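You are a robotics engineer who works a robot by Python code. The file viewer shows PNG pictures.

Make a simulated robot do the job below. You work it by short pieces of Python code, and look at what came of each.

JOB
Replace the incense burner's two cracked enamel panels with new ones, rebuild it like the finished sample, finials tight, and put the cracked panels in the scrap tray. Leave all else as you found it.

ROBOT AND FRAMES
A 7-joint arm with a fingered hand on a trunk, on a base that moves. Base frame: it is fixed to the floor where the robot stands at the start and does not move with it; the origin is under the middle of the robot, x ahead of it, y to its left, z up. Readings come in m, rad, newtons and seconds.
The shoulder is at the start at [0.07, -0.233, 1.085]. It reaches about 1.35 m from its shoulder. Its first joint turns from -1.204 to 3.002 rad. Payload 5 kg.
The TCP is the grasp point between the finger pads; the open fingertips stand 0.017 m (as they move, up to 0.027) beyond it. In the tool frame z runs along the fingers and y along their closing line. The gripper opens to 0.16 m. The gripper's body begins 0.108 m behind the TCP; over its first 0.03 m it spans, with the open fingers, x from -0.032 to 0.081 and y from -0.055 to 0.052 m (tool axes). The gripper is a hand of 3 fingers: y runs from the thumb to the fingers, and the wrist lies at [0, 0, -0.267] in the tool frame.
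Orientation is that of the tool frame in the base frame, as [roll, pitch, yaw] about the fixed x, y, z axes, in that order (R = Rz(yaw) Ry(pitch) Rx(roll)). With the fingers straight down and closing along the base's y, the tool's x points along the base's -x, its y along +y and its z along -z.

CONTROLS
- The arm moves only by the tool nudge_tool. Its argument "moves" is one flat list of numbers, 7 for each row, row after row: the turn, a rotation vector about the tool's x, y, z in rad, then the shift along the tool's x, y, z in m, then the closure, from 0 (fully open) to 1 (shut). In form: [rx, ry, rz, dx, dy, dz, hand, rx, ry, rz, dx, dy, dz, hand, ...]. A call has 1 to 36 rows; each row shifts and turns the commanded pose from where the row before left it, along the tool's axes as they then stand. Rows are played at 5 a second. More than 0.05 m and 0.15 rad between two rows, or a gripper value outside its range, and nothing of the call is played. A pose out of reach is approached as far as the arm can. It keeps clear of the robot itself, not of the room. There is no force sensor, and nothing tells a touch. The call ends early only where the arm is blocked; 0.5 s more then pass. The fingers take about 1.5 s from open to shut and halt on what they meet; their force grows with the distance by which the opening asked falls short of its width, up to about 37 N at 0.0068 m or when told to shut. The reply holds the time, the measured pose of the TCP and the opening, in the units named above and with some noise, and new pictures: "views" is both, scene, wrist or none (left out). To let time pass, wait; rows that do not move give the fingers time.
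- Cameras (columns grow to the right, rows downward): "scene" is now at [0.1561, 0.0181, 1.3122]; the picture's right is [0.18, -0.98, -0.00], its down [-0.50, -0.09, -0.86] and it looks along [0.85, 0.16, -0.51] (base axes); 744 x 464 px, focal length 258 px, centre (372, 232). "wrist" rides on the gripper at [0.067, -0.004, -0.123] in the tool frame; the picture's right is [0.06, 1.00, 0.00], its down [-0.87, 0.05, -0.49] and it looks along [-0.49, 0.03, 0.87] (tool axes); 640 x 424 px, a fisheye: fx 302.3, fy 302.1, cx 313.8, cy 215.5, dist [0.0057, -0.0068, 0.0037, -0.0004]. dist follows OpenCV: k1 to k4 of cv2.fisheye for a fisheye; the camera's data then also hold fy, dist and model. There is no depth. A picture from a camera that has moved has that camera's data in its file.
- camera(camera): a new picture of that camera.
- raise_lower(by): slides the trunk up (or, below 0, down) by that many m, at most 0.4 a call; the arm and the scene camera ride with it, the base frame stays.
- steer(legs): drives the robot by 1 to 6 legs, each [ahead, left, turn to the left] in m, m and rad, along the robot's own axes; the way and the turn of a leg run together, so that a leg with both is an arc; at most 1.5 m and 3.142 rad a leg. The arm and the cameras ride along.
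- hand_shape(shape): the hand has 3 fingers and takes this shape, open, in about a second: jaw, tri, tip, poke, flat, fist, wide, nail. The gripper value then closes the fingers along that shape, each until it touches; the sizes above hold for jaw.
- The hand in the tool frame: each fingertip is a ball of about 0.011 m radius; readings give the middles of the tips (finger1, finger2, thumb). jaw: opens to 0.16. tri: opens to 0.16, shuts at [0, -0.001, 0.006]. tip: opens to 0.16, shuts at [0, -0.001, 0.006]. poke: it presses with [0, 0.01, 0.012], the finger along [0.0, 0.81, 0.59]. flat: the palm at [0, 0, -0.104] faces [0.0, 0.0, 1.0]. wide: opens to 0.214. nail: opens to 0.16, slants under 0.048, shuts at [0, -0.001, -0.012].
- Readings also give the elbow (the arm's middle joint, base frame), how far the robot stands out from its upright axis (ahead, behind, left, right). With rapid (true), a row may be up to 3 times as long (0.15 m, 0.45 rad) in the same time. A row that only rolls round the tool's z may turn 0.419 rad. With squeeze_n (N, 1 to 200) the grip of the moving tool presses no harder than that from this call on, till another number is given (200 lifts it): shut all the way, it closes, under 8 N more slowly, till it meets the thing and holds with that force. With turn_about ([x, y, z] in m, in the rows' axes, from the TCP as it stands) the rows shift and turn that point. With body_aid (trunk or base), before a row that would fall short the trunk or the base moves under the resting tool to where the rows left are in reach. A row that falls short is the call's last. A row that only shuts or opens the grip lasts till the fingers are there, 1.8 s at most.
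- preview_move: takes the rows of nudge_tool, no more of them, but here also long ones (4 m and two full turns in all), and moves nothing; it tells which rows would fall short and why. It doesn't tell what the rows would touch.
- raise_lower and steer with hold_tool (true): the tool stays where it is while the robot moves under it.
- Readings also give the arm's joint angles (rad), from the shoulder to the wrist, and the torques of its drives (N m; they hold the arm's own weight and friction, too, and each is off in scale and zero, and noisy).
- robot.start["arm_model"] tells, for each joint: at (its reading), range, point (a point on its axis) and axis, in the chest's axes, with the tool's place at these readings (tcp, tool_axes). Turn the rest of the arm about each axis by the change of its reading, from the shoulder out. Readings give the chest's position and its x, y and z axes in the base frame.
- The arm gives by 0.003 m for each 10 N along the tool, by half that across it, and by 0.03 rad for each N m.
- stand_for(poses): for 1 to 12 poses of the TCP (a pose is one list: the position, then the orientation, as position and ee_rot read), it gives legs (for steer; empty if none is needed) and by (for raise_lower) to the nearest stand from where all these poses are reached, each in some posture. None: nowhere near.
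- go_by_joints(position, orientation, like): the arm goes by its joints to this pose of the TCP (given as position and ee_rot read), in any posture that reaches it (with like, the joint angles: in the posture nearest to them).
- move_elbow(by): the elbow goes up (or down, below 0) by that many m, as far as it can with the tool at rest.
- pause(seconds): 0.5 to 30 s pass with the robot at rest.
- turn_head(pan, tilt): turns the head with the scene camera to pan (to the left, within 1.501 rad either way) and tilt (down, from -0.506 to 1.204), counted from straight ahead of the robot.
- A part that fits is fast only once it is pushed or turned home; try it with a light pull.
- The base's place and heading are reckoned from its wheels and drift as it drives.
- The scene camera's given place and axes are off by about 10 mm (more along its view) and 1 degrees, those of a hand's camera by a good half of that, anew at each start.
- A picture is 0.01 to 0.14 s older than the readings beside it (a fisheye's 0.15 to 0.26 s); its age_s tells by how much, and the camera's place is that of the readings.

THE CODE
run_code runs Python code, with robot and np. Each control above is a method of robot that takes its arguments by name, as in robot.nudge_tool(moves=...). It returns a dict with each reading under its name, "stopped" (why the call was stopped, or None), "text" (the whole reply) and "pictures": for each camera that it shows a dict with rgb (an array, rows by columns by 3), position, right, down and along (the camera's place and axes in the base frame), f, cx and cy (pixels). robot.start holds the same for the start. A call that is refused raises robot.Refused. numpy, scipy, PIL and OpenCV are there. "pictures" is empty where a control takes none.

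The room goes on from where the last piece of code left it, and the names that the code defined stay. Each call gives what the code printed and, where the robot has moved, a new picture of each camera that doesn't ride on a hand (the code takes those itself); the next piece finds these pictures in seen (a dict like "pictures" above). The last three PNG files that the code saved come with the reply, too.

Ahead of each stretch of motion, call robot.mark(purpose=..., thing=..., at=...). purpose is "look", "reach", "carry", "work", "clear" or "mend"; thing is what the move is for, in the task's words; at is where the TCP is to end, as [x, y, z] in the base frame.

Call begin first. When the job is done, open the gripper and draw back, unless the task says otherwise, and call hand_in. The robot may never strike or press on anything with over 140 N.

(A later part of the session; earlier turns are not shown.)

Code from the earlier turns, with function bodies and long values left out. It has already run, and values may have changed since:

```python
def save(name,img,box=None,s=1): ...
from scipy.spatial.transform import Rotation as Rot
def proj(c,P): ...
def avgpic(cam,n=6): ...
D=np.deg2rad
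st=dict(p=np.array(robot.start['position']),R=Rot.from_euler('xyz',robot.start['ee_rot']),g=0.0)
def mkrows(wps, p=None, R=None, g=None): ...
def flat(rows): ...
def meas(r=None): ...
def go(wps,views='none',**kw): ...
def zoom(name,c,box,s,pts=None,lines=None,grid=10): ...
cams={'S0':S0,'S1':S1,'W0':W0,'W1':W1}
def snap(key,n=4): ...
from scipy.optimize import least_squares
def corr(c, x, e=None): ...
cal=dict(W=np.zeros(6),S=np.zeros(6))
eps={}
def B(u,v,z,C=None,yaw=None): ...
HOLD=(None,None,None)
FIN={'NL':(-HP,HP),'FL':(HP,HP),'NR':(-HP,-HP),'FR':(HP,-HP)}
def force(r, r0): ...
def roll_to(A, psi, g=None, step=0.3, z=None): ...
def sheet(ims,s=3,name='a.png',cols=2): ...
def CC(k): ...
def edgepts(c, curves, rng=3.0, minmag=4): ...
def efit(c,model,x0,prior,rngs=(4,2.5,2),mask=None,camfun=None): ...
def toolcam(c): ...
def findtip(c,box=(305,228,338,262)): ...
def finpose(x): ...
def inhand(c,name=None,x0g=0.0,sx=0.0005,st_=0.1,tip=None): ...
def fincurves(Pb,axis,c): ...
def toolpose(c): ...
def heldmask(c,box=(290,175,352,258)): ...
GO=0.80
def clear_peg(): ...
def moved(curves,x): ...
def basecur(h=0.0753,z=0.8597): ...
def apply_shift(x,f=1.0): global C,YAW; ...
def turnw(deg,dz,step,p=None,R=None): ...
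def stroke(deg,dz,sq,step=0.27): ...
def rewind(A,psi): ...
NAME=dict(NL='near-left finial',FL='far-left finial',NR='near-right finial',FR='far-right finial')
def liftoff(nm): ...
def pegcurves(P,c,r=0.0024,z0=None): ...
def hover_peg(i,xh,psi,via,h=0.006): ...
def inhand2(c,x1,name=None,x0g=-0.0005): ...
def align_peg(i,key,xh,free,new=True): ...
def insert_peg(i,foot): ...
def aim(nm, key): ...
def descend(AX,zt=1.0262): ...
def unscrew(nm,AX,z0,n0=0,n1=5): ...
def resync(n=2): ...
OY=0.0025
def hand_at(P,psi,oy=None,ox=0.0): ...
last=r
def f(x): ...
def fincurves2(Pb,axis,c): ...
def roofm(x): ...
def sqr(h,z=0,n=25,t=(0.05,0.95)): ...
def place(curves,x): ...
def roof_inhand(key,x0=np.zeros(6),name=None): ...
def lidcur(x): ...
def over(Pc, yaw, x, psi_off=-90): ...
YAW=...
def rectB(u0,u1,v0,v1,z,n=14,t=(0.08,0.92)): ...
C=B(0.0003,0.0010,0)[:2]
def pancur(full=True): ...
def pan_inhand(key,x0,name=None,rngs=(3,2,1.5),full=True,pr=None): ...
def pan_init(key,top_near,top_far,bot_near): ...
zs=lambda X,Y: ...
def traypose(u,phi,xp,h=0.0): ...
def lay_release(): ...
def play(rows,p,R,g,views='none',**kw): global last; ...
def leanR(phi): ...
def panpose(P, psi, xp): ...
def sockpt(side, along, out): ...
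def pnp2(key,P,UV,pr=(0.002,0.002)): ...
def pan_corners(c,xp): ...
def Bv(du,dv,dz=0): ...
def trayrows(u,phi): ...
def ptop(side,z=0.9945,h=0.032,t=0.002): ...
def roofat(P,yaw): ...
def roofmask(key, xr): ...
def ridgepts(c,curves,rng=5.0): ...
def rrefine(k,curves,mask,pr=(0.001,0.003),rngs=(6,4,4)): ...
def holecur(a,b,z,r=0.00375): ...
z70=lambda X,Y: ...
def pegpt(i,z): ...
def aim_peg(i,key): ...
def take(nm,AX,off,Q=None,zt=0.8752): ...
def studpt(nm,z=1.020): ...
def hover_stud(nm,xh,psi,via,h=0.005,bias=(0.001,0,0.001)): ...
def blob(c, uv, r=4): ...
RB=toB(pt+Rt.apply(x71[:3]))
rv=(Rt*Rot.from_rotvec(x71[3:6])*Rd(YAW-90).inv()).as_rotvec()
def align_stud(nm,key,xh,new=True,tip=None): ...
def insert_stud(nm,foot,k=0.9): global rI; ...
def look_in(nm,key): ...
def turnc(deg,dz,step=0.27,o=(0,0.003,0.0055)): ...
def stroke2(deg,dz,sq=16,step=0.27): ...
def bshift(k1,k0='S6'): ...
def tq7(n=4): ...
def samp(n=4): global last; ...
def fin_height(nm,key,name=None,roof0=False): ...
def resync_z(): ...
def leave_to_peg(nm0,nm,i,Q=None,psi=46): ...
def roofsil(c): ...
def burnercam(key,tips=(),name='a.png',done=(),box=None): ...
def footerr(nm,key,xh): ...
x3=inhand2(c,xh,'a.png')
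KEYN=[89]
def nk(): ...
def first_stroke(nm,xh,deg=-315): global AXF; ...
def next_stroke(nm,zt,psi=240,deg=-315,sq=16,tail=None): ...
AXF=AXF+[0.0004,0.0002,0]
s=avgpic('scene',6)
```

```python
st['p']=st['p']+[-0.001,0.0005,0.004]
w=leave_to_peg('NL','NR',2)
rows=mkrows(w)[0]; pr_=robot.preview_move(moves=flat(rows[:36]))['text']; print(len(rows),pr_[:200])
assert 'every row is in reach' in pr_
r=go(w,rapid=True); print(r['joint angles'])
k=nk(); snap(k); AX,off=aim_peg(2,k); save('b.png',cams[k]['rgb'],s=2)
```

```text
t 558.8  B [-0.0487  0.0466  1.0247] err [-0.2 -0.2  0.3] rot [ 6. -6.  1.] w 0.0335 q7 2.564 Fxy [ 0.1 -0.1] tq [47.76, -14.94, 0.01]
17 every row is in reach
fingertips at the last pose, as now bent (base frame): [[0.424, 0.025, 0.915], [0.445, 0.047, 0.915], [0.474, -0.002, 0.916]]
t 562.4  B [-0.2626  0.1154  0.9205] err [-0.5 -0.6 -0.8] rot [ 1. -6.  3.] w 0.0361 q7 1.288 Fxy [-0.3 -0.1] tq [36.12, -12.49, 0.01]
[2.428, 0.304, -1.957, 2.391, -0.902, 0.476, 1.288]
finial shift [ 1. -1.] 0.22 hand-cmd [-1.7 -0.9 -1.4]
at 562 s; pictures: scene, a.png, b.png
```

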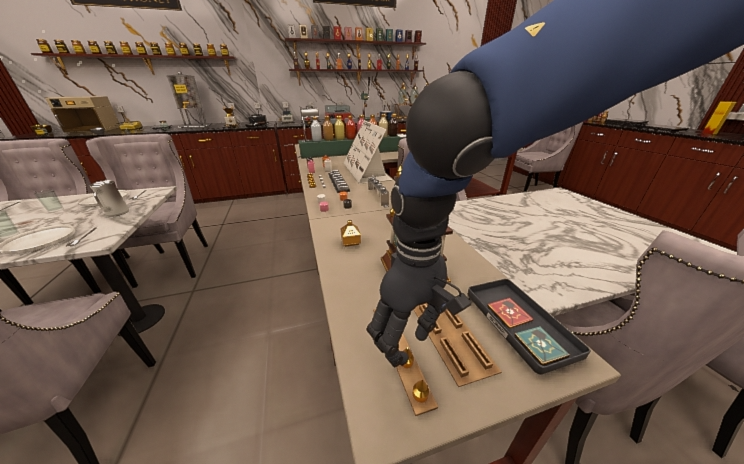

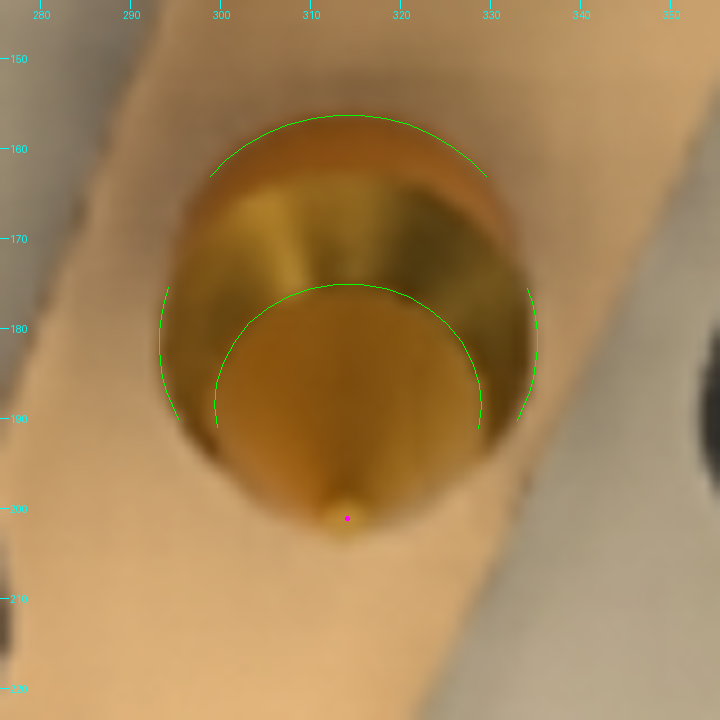

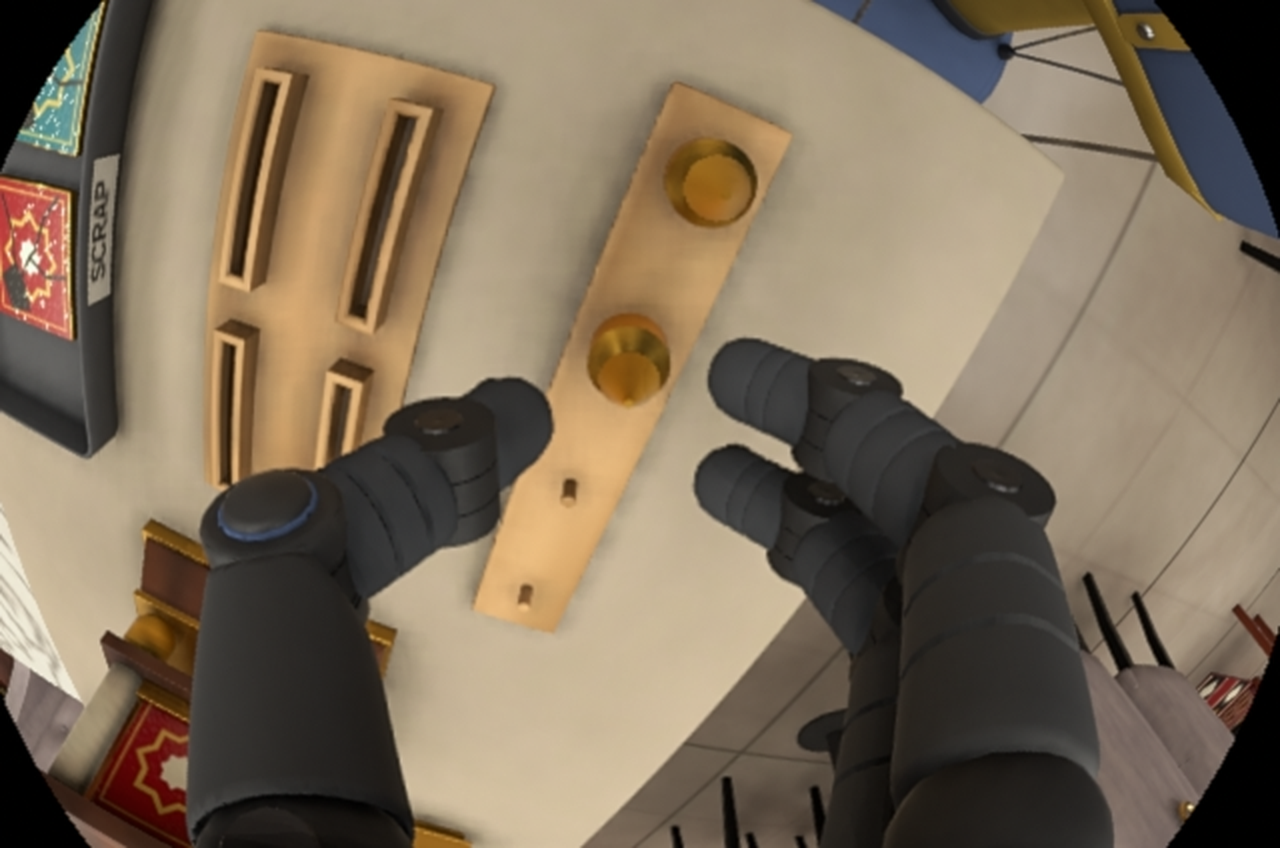

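```python
take('NR',AX,off,zt=0.8757)
k=nk(); c=snap(k); xh=inhand2(c,np.array([-0.0005,0.003,0.014,-0.01,0.03]),'a.png'); print((xh*1000).round(1))
print(robot.start['arm_model'])
```

```text
t 563.5  B [-0.259   0.1153  0.877 ] err [0.3 1.  0.7] rot [ 0. -4. -0.] w 0.035 q7 1.292 Fxy [-0.  -0.2] tq [38.3, -10.94, -0.02]
t 564.8  B [-0.259   0.1154  0.8772] err [0.3 1.1 0.9] rot [ 2. -5. -0.] w 0.0166 q7 1.292 Fxy [-0.2 -0.5] tq [38.04, -11.13, 0.01]
t 566.6  B [-0.2604  0.114   0.9164] err [-0.4 -0.7  0.1] rot [ 2. -5. -0.] w 0.0158 q7 1.279 Fxy [0.5 0.1] tq [36.14, -12.94, 0.02]
[-0.4 -0.1 -1.1]
[  0.2   4.4  15.3 -69.2 -22.7]
{'at': [2.2616, -0.09303, -1.34827, 1.88024, -1.46032, 0.6908, 2.09248], 'range': [[-1.15192, 2.96706], [-0.40143, 2.56563], [-2.56563, 2.56563], [0.03491, 2.51327], [-1.46608, 1.46608], [-2.00713, 2.00713], [-3.00197, 3.00197]], 'point': [[0.0663, -0.1447, 0.0008], [0.0663, -0.2326, 0.0009], [0.1952, -0.2169, 0.1082], [0.488, -0.1436, 0.3628], [0.3291, 0.2512, 0.3496], [0.3815, 0.2811, 0.2773], [0.3818, 0.281, 0.2223]], 'axis': [[0.0, -1.0, 0.0006], [0.6399, -0.0004, -0.7685], [0.7652, 0.0932, 0.637], [-0.6083, -0.2193, 0.7628], [0.6647, 0.3845, 0.6406], [-0.4983, 0.867, -0.0034], [0.0057, -0.0007, -1.0]], 'slides': [False, False, False, False, False, False, False], 'tcp': [0.383, 0.2809, 0.0105], 'tool_axes': [[-1.0, 0.0001, -0.0057], [0.0001, 1.0, -0.0007], [0.0057, -0.0007, -1.0]]}
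at 567 s; pictures: scene, a.png
```

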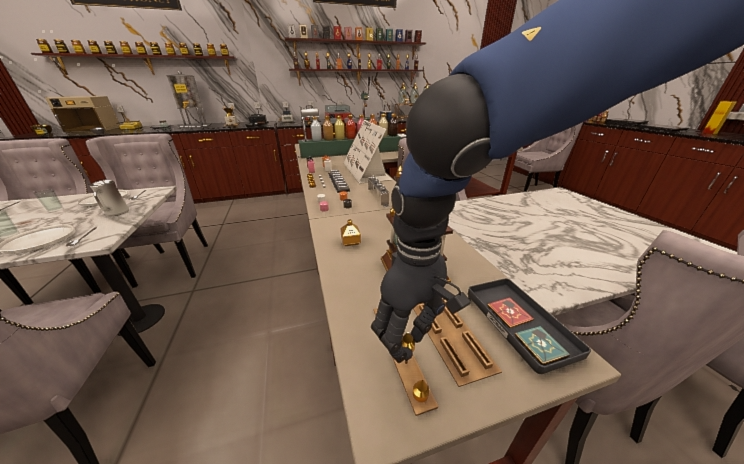

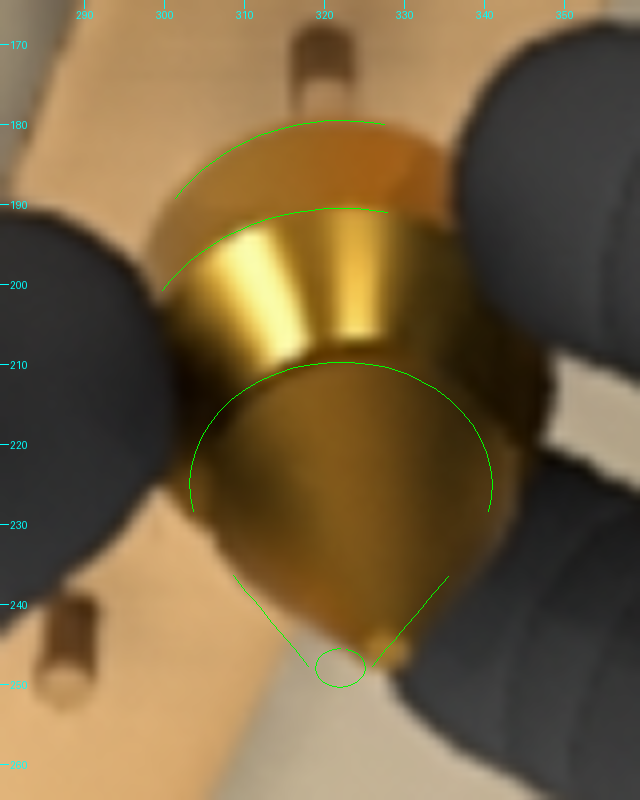

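```python
xh=inhand(cams[k],'c.png',x0g=-0.0003,tip=(327.8,246.2)); print((xh*1000).round(1))
assert abs(xh[3])<0.08 and abs(xh[4])<0.09
r=hover_stud('NR',xh,240,[st['p']+[0.02,0,0.10],B(-0.14,0.0,1.10)],bias=(-0.001,-0.0005,0.001))
k=nk(); c=snap(k,6); x2=inhand(c,'b.png',x0g=-0.0003); print((x2*1000).round(1))
burnercam(k,done=['FL','NL']); foot=footerr('NR',k,(xh+x2)/2)
```

```text
[ -0.4   4.8  16.7 -48.9  51.4]
t 570.9  B [-0.0475 -0.0409  1.0483] err [-0.4  0.4  2.3] rot [ 6. -7. -1.] w 0.0157 q7 -2.735 Fxy [-0.5  0.5] tq [45.09, -18.15, -0.06]
[ 0.9  4.4 14.  -3.2 19.6]
cam [-0.7  0.5 -5.6  1.3  0.5  0.6] curves [(32, 0.1), (19, -0.1), (18, -0.0), (26, 0.1), (16, -0.1), (16, -0.0), (16, 0.0), (16, -0.3), 0, 0, 0, 0] tips 
foot-stud mm [2.3 1.1 7.8] axis [ -11.   22. 1000.]
at 571 s; pictures: scene, c.png, b.png, a.png
```

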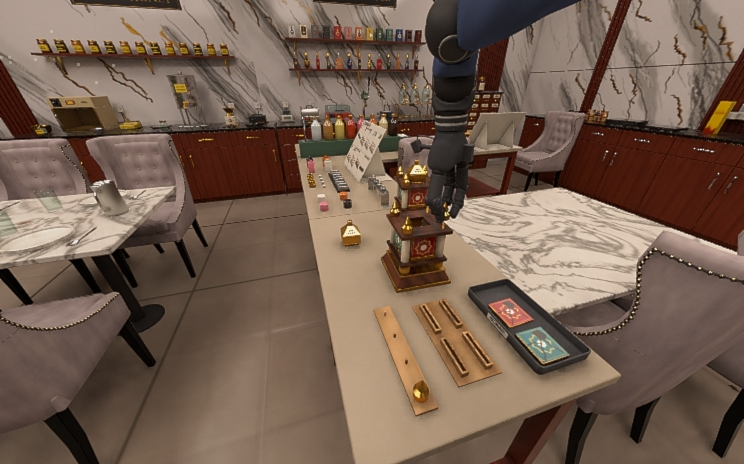

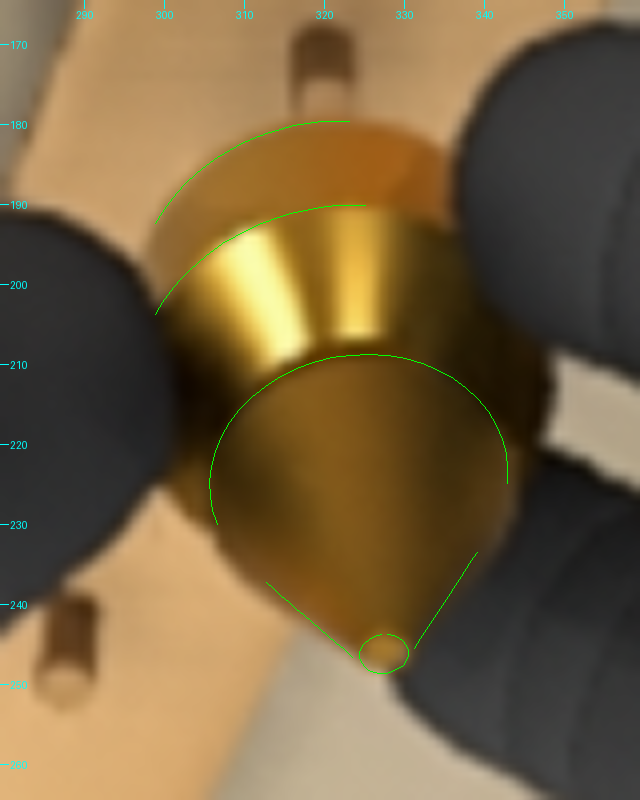

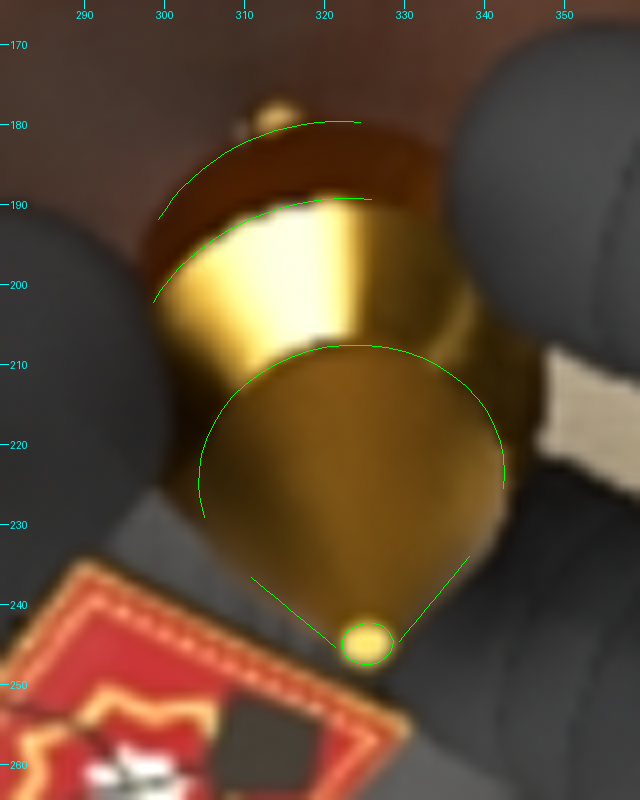

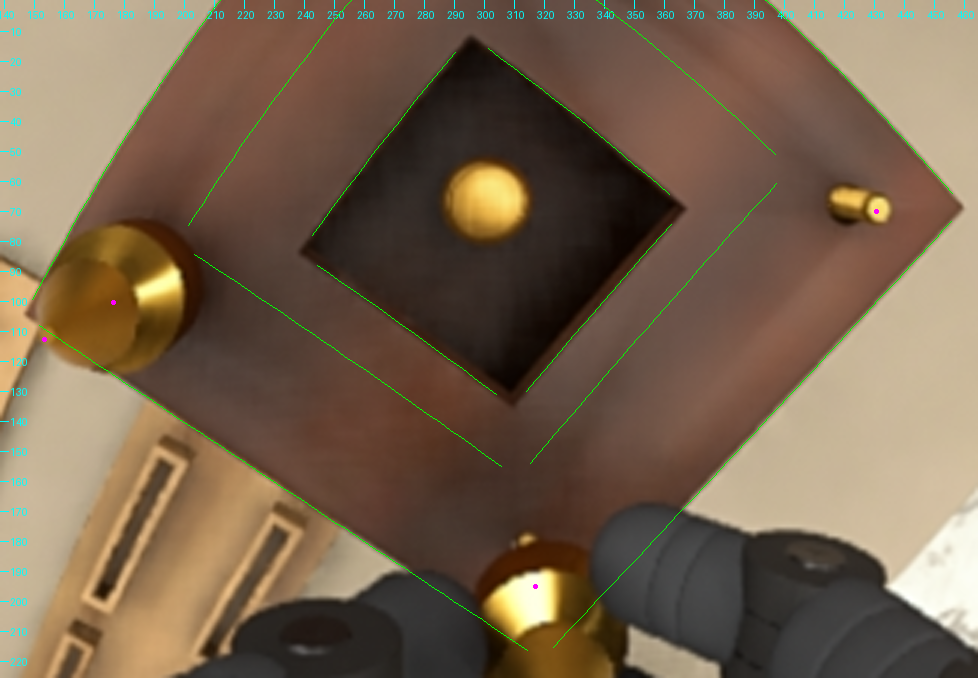

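```python
def inhand_h(c,h,name=None,tip=None,x1=None):
    c=toolcam(c); tip=findtip(c) if tip is None else np.array(tip,float)
    x0=np.array([0,0.003,h,0,0]); pr=np.array([0.002,0.002,0.0002,0.1,0.1]); x=np.array(x1,float); x[0]-=(h-x[2])*0.55; x[2]=h
    for rng in (2.5,1.5):
        E=edgepts(c,fincurves(*finpose(x),c),rng)
        def g(x):
            Pb,ax=finpose(x)
            return np.concatenate([(((proj(c,L)-u)*n).sum(1))[ok]/0.5 for L,(u,n,ok) in zip(fincurves(Pb,ax,c),E)]+[(x-x0)/pr*2,(proj(c,Pb+ax*0.0422)[0]-tip)/0.3])
        x=least_squares(g,x,loss='soft_l1',x_scale=pr).x
    if name: zoom(name,c,(280,165,360,265),8,lines=fincurves(*finpose(x),c))
    print('inhand',(x*1000).round(1)); return x
xh=inhand_h(cams[k],0.0158,'b.png',x1=x2); foot=footerr('NR',k,xh)
BIAS=np.array([0.0003,0.0009,0])
def reaim(nm,key,xh,foot,h=0.002):
    Pb,ax=finpose(xh); pt,Rt=toolpose(CC(key)); w_=Rt.apply(ax); kx=np.cross(w_,[0,0,1.]); dR=Rot.from_rotvec(kx*0.85)
    Q=dR*st['R']; f0=st['p']+st['R'].apply(Pb); f1=f0+(studpt(nm)+[0,0,h]-(foot-BIAS))
    return go([(f1-Q.apply(Pb),Q,None,0.003,0.02),HOLD,HOLD])
r=reaim('NR',k,xh,foot)
k=nk(); c=snap(k,6); xh=inhand_h(c,0.0158,'b.png',x1=xh); burnercam(k,done=['FL','NL']); foot=footerr('NR',k,xh)
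```

```text
inhand [  0.1   4.4  15.8 -17.2  25.2]
foot-stud mm [2.1 0.9 7.5] axis [-16.  35. 999.]
t 571.8  B [-0.05   -0.0425  1.0429] err [-0.5 -1.5  2.3] rot [ 2. -7. -4.] w 0.0157 q7 -2.728 Fxy [-0.5  1. ] tq [45.69, -17.56, 0.0]
inhand [  0.2   4.4  15.8 -20.   24.7]
cam [-0.1  0.7 -5.8  1.   0.6  0.5] curves [(32, 0.1), (19, -0.1), (17, 0.1), (25, 0.1), (16, -0.2), (16, -0.1), (16, -0.1), (16, -0.3), 0, 0, 0, 0] tips 
foot-stud mm [-0.   0.6  1.7] axis [  -2.    7. 1000.]
at 572 s; pictures: scene, b.png, a.png
```

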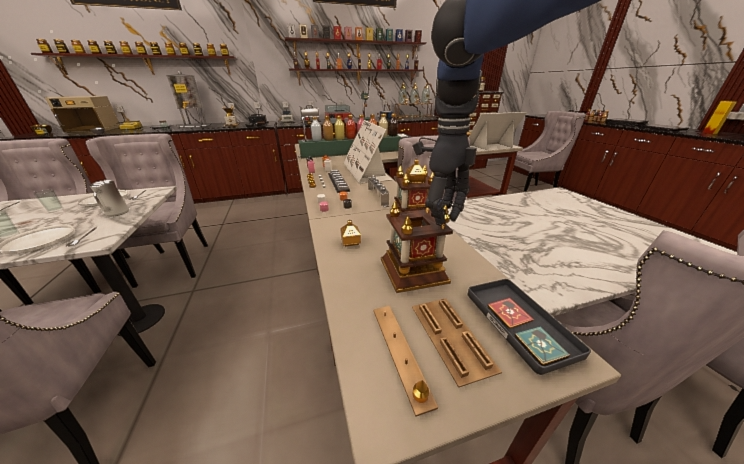

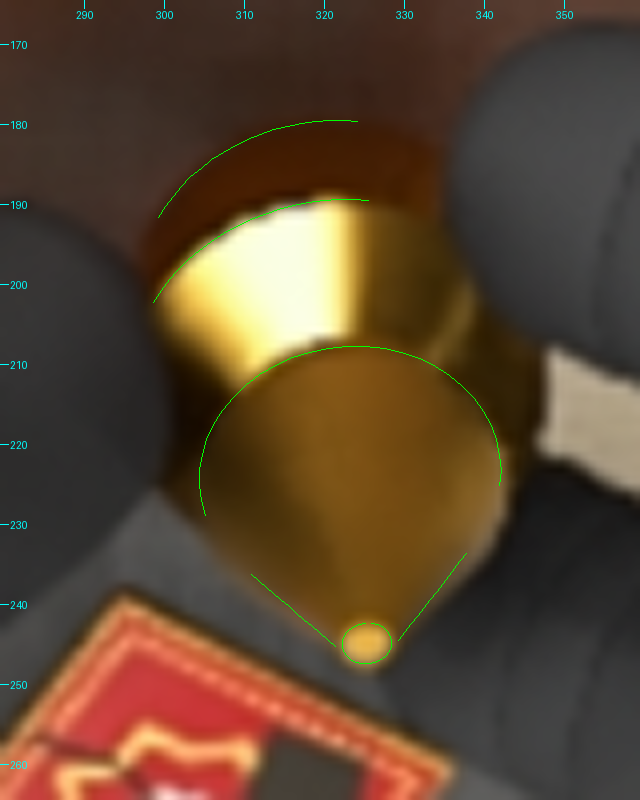

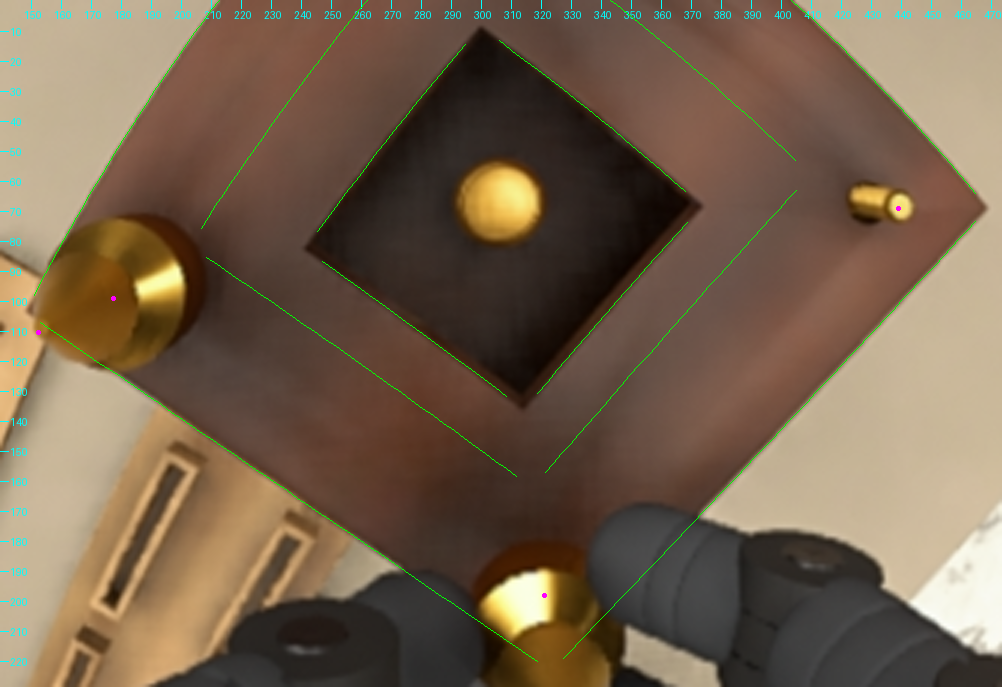

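```python
def slide_on(nm,foot):
    global rI
    rI=last; d=studpt(nm)-(foot-BIAS); p=st['p']+[d[0],d[1],0]
    r=go([(p+[0,0,d[2]+0.0005],None,None,0.002),(p+[0,0,d[2]-0.005],None,None,0.002)]); F=force(r,rI); print(F.round(1),'dz',round(r['position'][2]-rI['position'][2],4),'asked',round(d[2]-0.005,4))
    if F[2]>6: return False
    r=go([(p+[0,0,d[2]-0.0095],None,None,0.0025),(p+[0,0,d[2]-0.0114],None,None,0.001),HOLD]); print(force(r,rI).round(1)); return True
ok=slide_on('NR',foot)
k=nk(); c=snap(k); x3=inhand_h(c,0.0158,'b.png',x1=xh); burnercam(k,done=['FL','NL'],name=None); footerr('NR',k,x3)
```

```text
t 573.0  B [-0.0491 -0.042   1.0349] err [-0.2 -1.   1. ] rot [ 2. -7. -4.] w 0.0157 q7 -2.723 Fxy [-0.1  0.2] tq [44.63, -18.16, -0.02]
[-0.  -0.5 -0.5] dz -0.008 asked -0.0067
t 574.1  B [-0.0505 -0.0417  1.0299] err [-1.6 -1.3  2.4] rot [  3. -10.  -4.] w 0.0158 q7 -2.717 Fxy [-0.1 -3.9] tq [43.12, -17.82, 0.04]
[ 0.3 -5.1  0.5]
inhand [  0.    4.6  15.8 -26.9  35.3]
cam [-0.3  0.3 -7.5  1.3  1.7  1.4] curves [(31, 0.1), (18, -0.0), (16, 0.1), (22, 0.1), (16, -0.3), (16, -0.1), (16, -0.1), (16, -0.3), 0, 0, 0, 0] tips 
foot-stud mm [  0.6   0.5 -10.3] axis [   4.   -4. 1000.]
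at 574 s; pictures: scene, b.png
```

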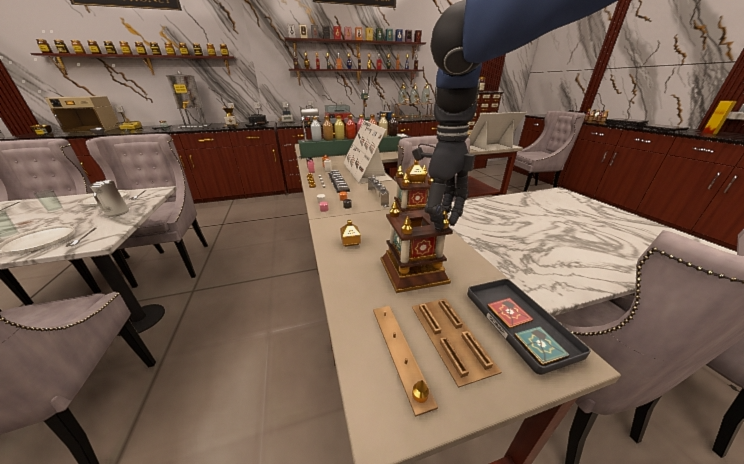

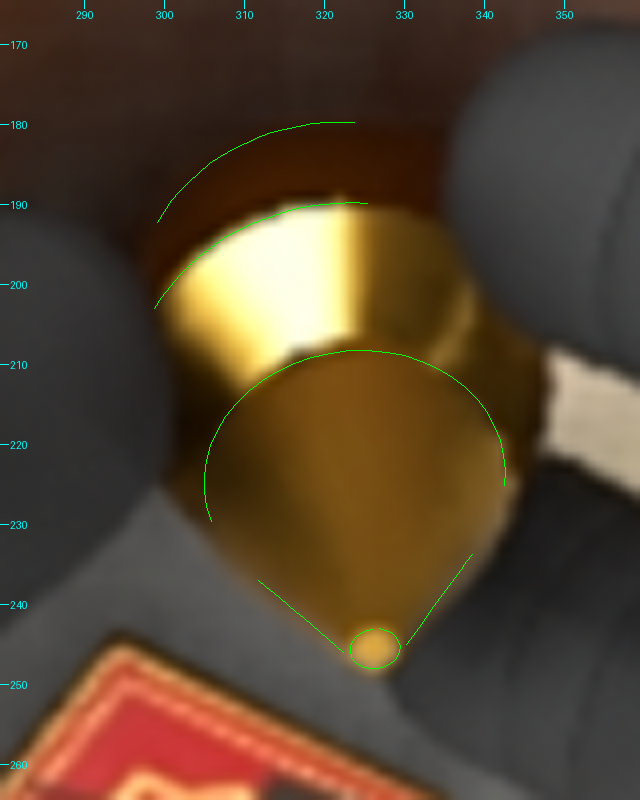

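```python
def first_stroke(nm,xh,d=(0,0,0),deg=-315):
    global AXF
    robot.mark(purpose='work',thing=NAME[nm],at=list(B(*FIN[nm],1.025)))
    o=(xh[0]*0.5,xh[1]-0.0003,0.0055); p0=st['p'].copy(); st['p']=p0+d; AXF=st['p']+st['R'].apply(o)
    w=[(st['p'].copy(),None,None)]+turnc(deg,-0.0007,o=o); st['p']=p0
    r=go(w,rapid=True); k=nk(); snap(k); return fin_height(nm,k,'a.png')
h1=first_stroke('NR',x3,d=(0,-0.0005,-0.0006))
h2=next_stroke('NR',1.0275)
```

```text
t 579.1  B [-0.0517 -0.0463  1.0279] err [-0.3 -2.2  1.7] rot [ 4. -8. -8.] w 0.0159 q7 2.707 Fxy [ 3.  -0.9] tq [47.61, -12.09, 0.05]
W99 n 150 cam [ 0.1 -5.  23.8  1.3  0.6 -0.4] height mm 2.75 side -0.5 55
t 583.5  B [-0.0489 -0.0427  1.0285] err [-1.3  0.1  2.7] rot [ 7. -8. -1.] w 0.0324 q7 -2.552 Fxy [0.1 0.1] tq [40.43, -20.42, 0.07]
t 589.5  B [-0.0497 -0.0451  1.028 ] err [-0.9 -0.6  4. ] rot [ 1. -4. -8.] w 0.0152 q7 2.691 Fxy [-2.9 -3.7] tq [48.82, -18.09, -0.13]
W100 n 148 cam [-1.2 -3.7 11.6  0.4  0.1 -0.3] height mm 1.62 side -0.55 58
at 590 s; pictures: scene, a.png
```

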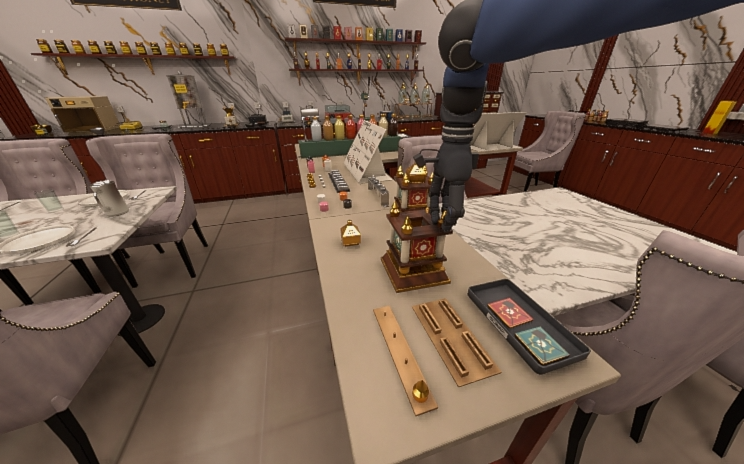

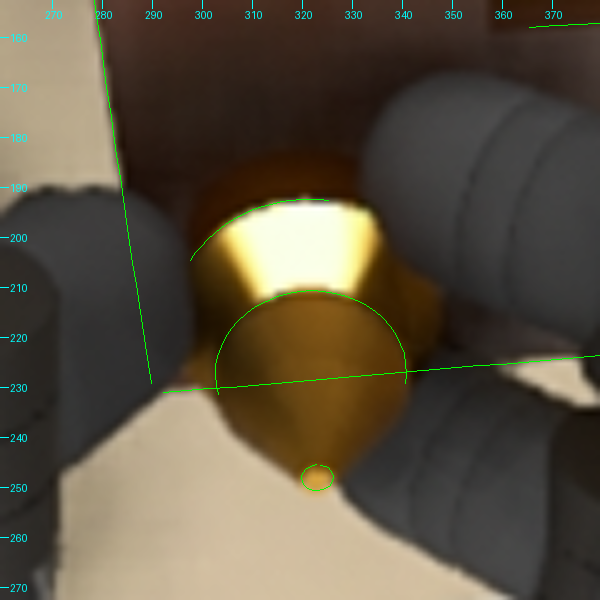

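```python
AXF=AXF+[-0.0003,-0.0004,0]
h3=next_stroke('NR',1.0268); h4=next_stroke('NR',1.026)
h5=next_stroke('NR',1.0252,deg=-285,sq=20); samp(2)
```

```text
t 593.9  B [-0.0499 -0.0422  1.0251] err [-2.2  0.5  2.3] rot [ 6. -4. -2.] w 0.0316 q7 -2.548 Fxy [0.2 0.2] tq [40.98, -19.89, 0.0]
t 600.0  B [-0.0487 -0.0458  1.0257] err [ 0.6 -0.4  2.1] rot [ 8. -4. -2.] w 0.0137 q7 2.684 Fxy [ 1.5 -2.1] tq [50.84, -15.02, -0.06]
W101 n 146 cam [-0.6 -8.2  1.8  1.6 -0.6  0.9] height mm 1.15 side -0.65 63
t 604.5  B [-0.0478 -0.042   1.0257] err [-0.3  1.6  1.8] rot [ 5. -7. -3.] w 0.0335 q7 -2.55 Fxy [0.2 0.1] tq [41.54, -20.05, 0.03]
t 610.3  B [-0.0504 -0.0437  1.0264] err [-1.8  0.8  3.4] rot [ 1. -7. -4.] w 0.0167 q7 2.693 Fxy [-0.3 -2.5] tq [49.16, -16.55, -0.01]
W102 n 146 cam [ 0.4 -4.8 53.9  1.9  0.8  0.3] height mm 0.5 side -0.64 58
t 614.9  B [-0.0493 -0.0441  1.0265] err [-0.8 -1.   4.7] rot [ 7. -5. -1.] w 0.0325 q7 -2.55 Fxy [-0.3 -0. ] tq [41.79, -19.93, 0.15]
t 619.9  B [-0.0507 -0.0435  1.025 ] err [-2.8  2.   5.3] rot [ 0. -2. -1.] w 0.0073 q7 2.175 Fxy [-6.3  2.8] tq [49.58, -21.14, 0.07]
W103 n 132 cam [-4.2 -4.7 40.4  0.3  0.2  0.5] height mm -0.45 side -0.02 38
t 620.4 tq7 [0.07, 0.2, 0.06] mean 0.11 rz [-1. -1. -1.]
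at 620 s; pictures: scene, a.png
```

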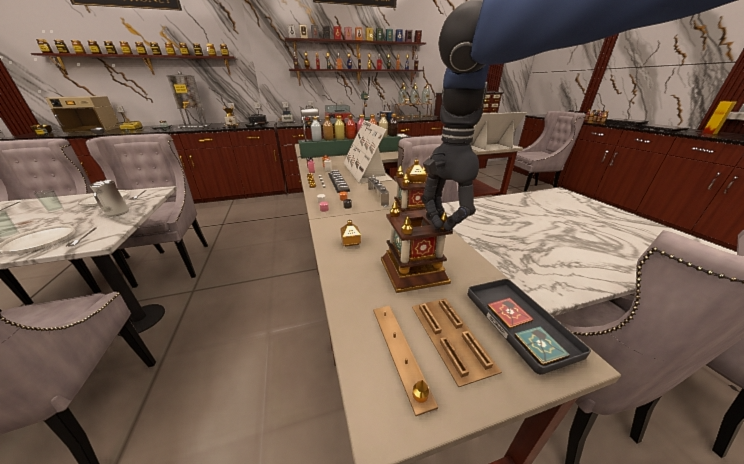

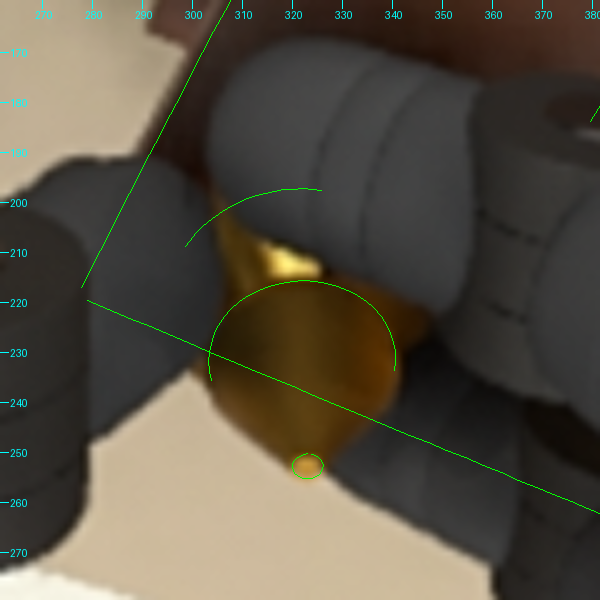

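```python
robot.mark(purpose='mend',thing=NAME['NR'],at=list(B(*FIN['NR'],1.025)))
ez=last['position'][2]-st['p'][2]
r=go([(None,None,GO)]+roll_to([AXF[0],AXF[1],1.0255-ez],-20,step=0.25)+[HOLD,HOLD],rapid=True)
k=nk(); c=snap(k); x3=inhand(c,'b.png',x0g=0.0,sx=0.003); print((x3*1000).round(1)); fin_height('NR',k,'a.png')
x4=inhand_h(c,r['position'][2]-0.0055-1.0058,x1=x3)
```

```text
t 622.4  B [-0.0486 -0.0464  1.0249] err [-0.5  0.8  4.7] rot [ 5. -4. -6.] w 0.0324 q7 1.756 Fxy [-0.1  0.2] tq [46.85, -15.02, 0.03]
[-6.9  0.9 13.8 -3.1 97.2]
W104 n 126 cam [ -0.2  -1.9 -65.9  -6.    4.1   1.7] height mm -0.86 side 0.32 56
inhand [-6.8  0.8 13.6  0.  99.9]
at 622 s; pictures: scene, b.png, a.png
```

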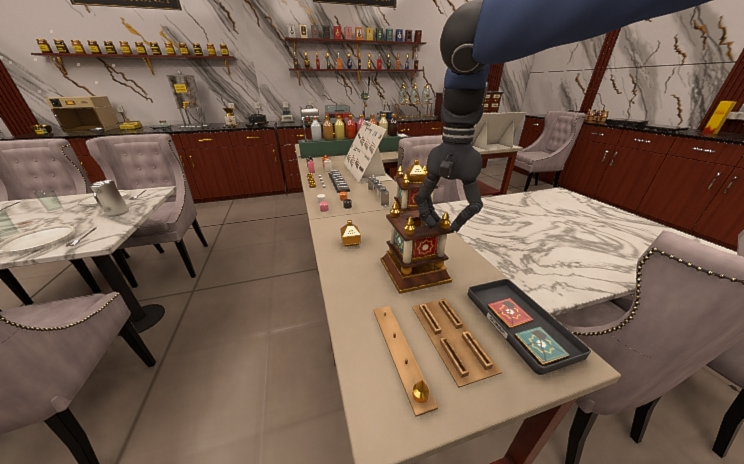

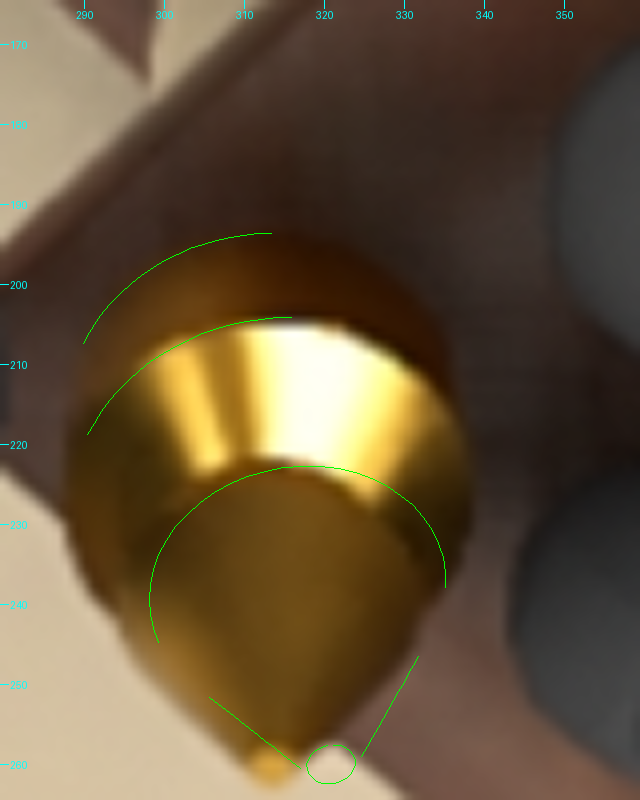

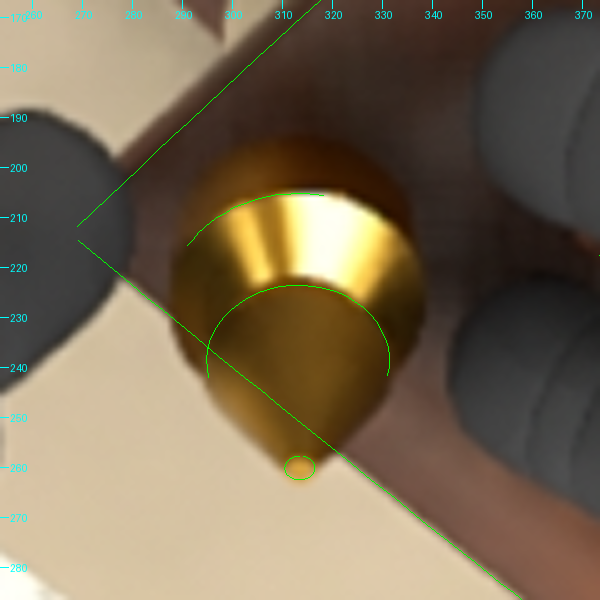

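```python
s=avgpic('scene',8); cams['S10']=s; bshift('S10')
e=eps.get(k); print(k,e)
c0=corr(cams[k],cal['W'])
# burner motion that explains the picture: inverse of the camera correction
def cur_shift(k,y0,t0):
    c0=corr(cams[k],cal['W']); hm=heldmask(c0); sil=roofsil(c0)
    piv=studpt('NR',0)*[1,1,0]; c_=np.array([*C,0]); Rz=Rot.from_euler('z',y0); x0=np.r_[(Rz.apply(c_-piv)+piv+[*t0,0]-c_)[:2],y0]
    x,sd,res=efit(c0,lambda x:moved(sil,x),x0,[0.004,0.004,0.03],mask=hm,rngs=(4,2.5,1.5)); return x,res
x,res=cur_shift(k,0.066,(0.006,-0.004)); print((x*1000).round(1),res)
zoom('a.png',c0,(120,0,640,330),2,lines=moved(roofsil(c0)+basecur(0.0741),x))
sheet([cams['S9']['rgb'][190:295,375:460],s['rgb'][190:295,375:460]],s=8,name='b.png')
```

```text
tray [-0.18  0.16  0.99] NL corner [2.37 0.66] NR corner [ 1.42 -1.15] FL corner [0.22 0.57]
W104 None
[ 1.8 -3.  65. ] 0.10813247796202285
at 622 s; pictures: a.png, b.png
```

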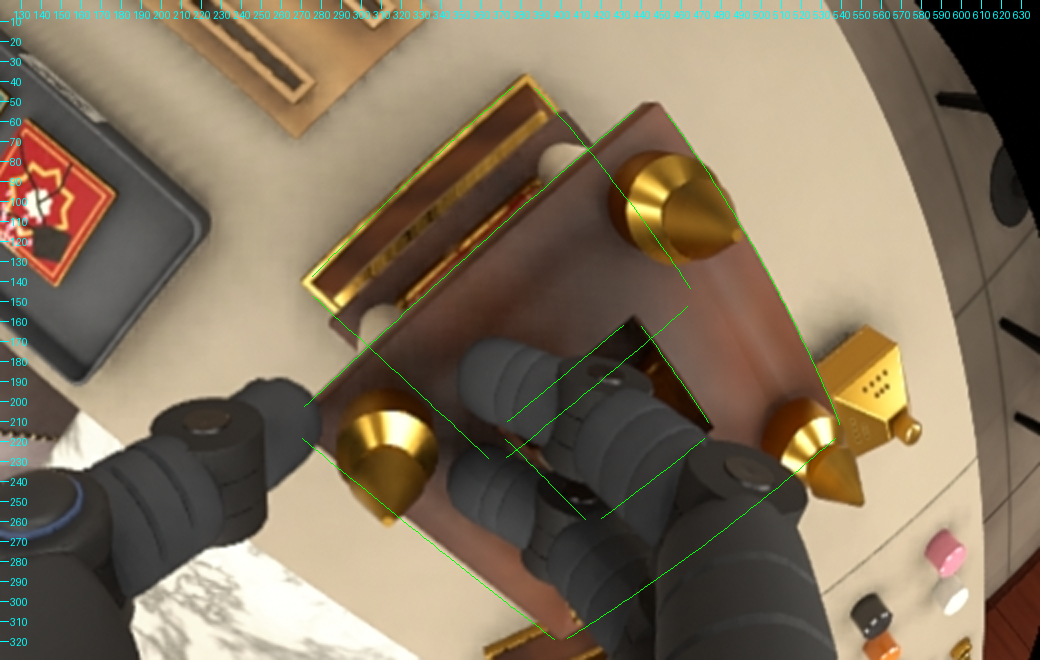

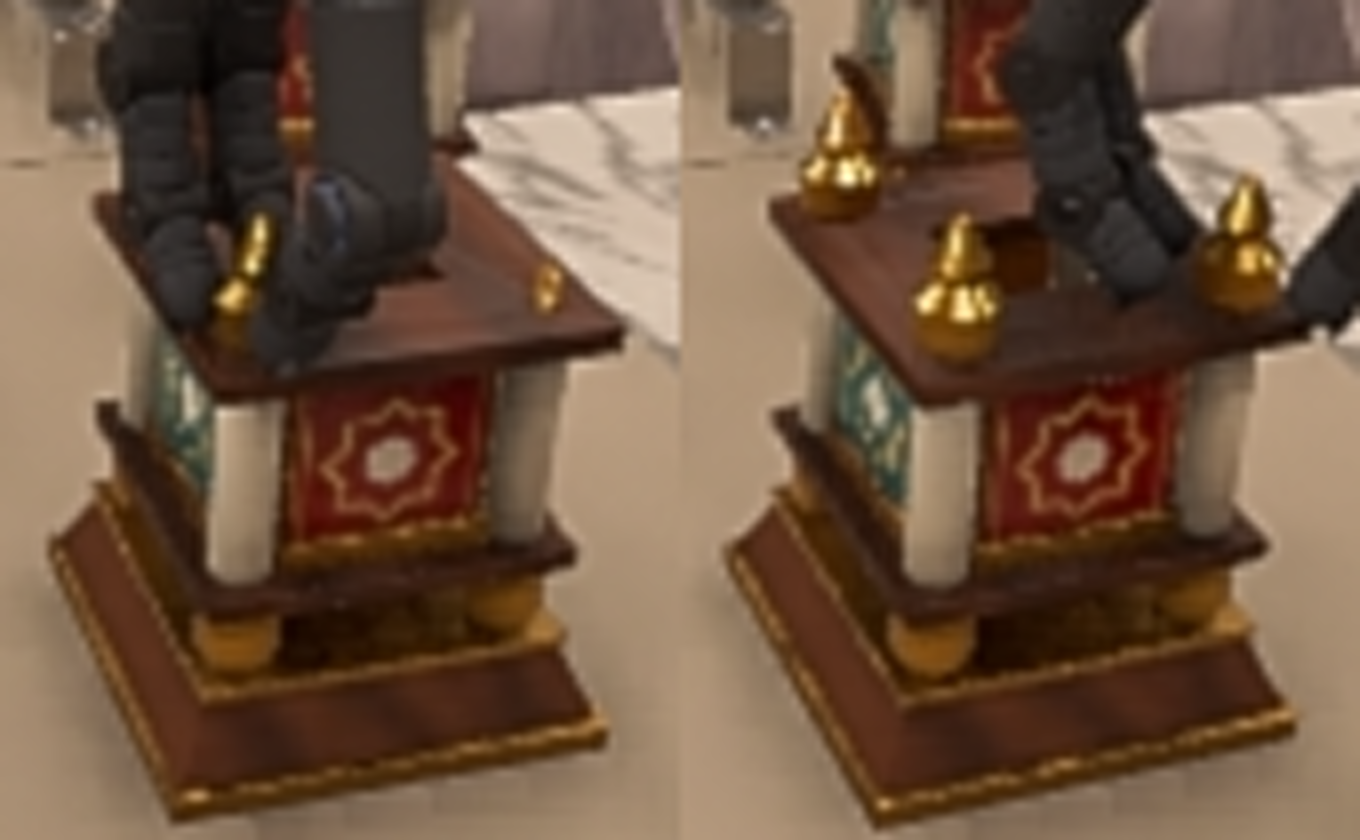

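```python
print('before',C,YAW); apply_shift(x); print(C,YAW)
roofcur=[Rot.from_euler('z',D(YAW)+rv[2]).apply(L)+B(*RB) for L in sqr(0.0639,n=50,t=(0.01,0.99))+sqr(0.0243,n=16,t=(.08,.92))]
def inhand_up(key,h):
    # place of an upright, mounted finial in the tool frame
    c=toolcam(cams[key]); R_=meas(last)[1]; up=R_.inv().apply([0,0,1.]); tip=findtip(c)
    return c,up
ct=toolcam(cams[k]); up=meas(last)[1].inv().apply([0,0,1.]); hh=last['position'][2]-1.0058
f=lambda x: fincurves(np.array([x[0],x[1],0])-up*hh,up,ct)[1:4]
xx,sd,res=efit(ct,f,[-0.0067,-0.0002],[0.003,0.003],rngs=(3,2,1.5)); print((xx*1000).round(1),res); zoom('a.png',ct,(270,175,350,275),7,lines=f(xx))
d=st['R'].apply([xx[0]-0.0003,xx[1]-0.003,0]); print(d)
robot.mark(purpose='work',thing=NAME['NR'],at=list(B(*FIN['NR'],1.025)))
r=go([(st['p']+[d[0],d[1],0.0002],None,None,0.004),HOLD])
k=nk(); snap(k); ct=toolcam(cams[k]); hh=last['position'][2]-1.0058
xx,sd,res=efit(ct,f,[0.0003,0.003],[0.003,0.003],rngs=(4,2.5,1.5)); print((xx*1000).round(1),res); zoom('b.png',ct,(270,165,370,275),7,lines=f(xx))
```

```text
before [0.7397 0.0192] 24.45
[0.7415 0.0162] 28.171390304756656
[-7.2  0.4] 0.25845485338511853
[ 0.0062 -0.005   0.    ]
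t 623.2  B [-0.0487 -0.0466  1.0248] err [-0.9  1.1  4.4] rot [ 8. -3. -7.] w 0.0324 q7 1.74 Fxy [-0.2  0.2] tq [47.84, -15.92, 0.04]
[-0.4  3.3] 0.2571364099844109
at 623 s; pictures: scene, a.png, b.png
```

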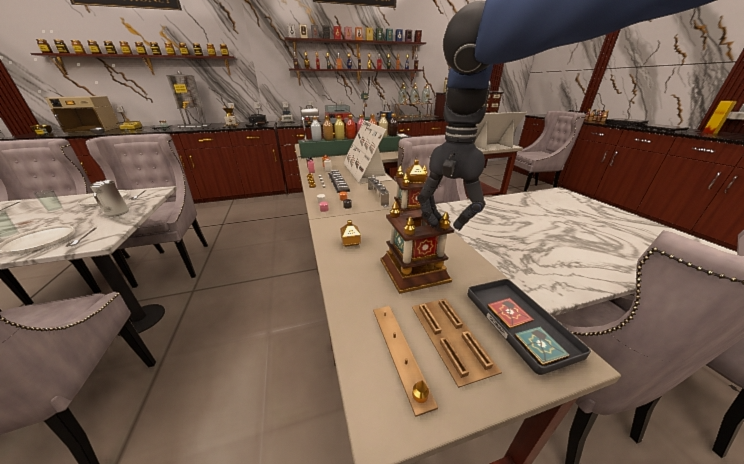

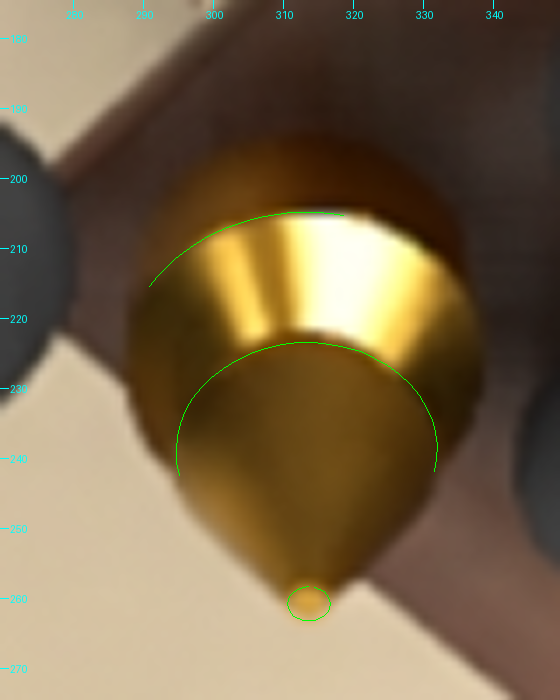

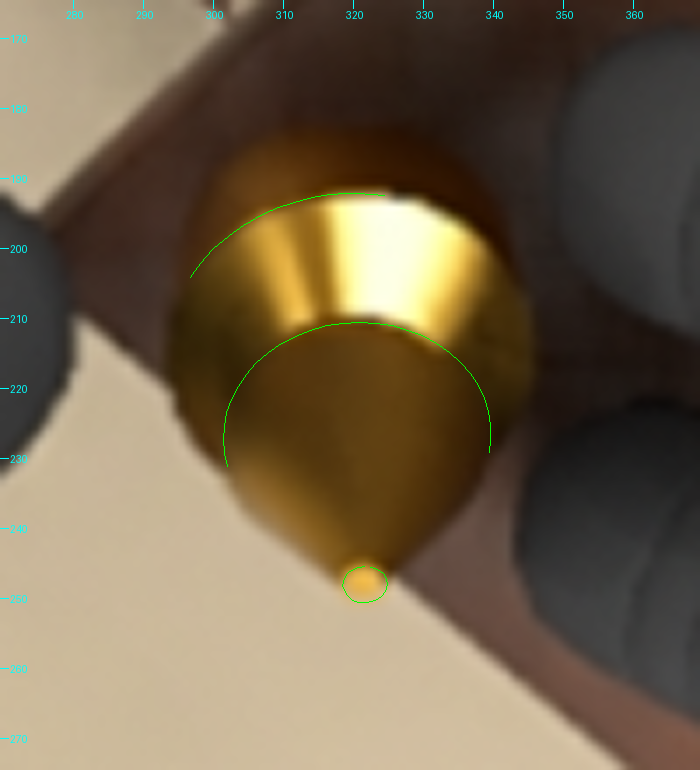

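```python
r=go([(None,None,0.96)]+turnc(-22,0,0.12,o=(0,0.003,0.0055)),squeeze_n=26); samp(3); print(last['fingertips'])
k=nk(); snap(k); fin_height('NR',k,'a.png')
s=avgpic('scene',6); cams['S11']=s; bshift('S11','S10')
```

```text
t 625.2  B [-0.049  -0.0457  1.0242] err [-0.6  1.1  3.8] rot [ 3. -5. -3.] w 0.017 q7 2.107 Fxy [-3.9  0.3] tq [50.02, -18.09, 0.04]
t 626.1 tq7 [0.04, 0.01, -0.01, 0.02] mean 0.01 rz [-3. -5. -5. -5.]
[[0.0151, 0.0165, 0.0054], [-0.0151, 0.016, 0.005], [-0.0005, -0.018, 0.0045]]
W106 n 128 cam [-0.5 -7.4 -1.8  0.3 -1.4  1.1] height mm -0.8 side 0.82 52
tray [-0.01 -0.04  1.  ] NL corner [0.01 0.03] NR corner [-0.03  0.01] FL corner [-0.01  0.03]
at 626 s; pictures: scene, a.png
```

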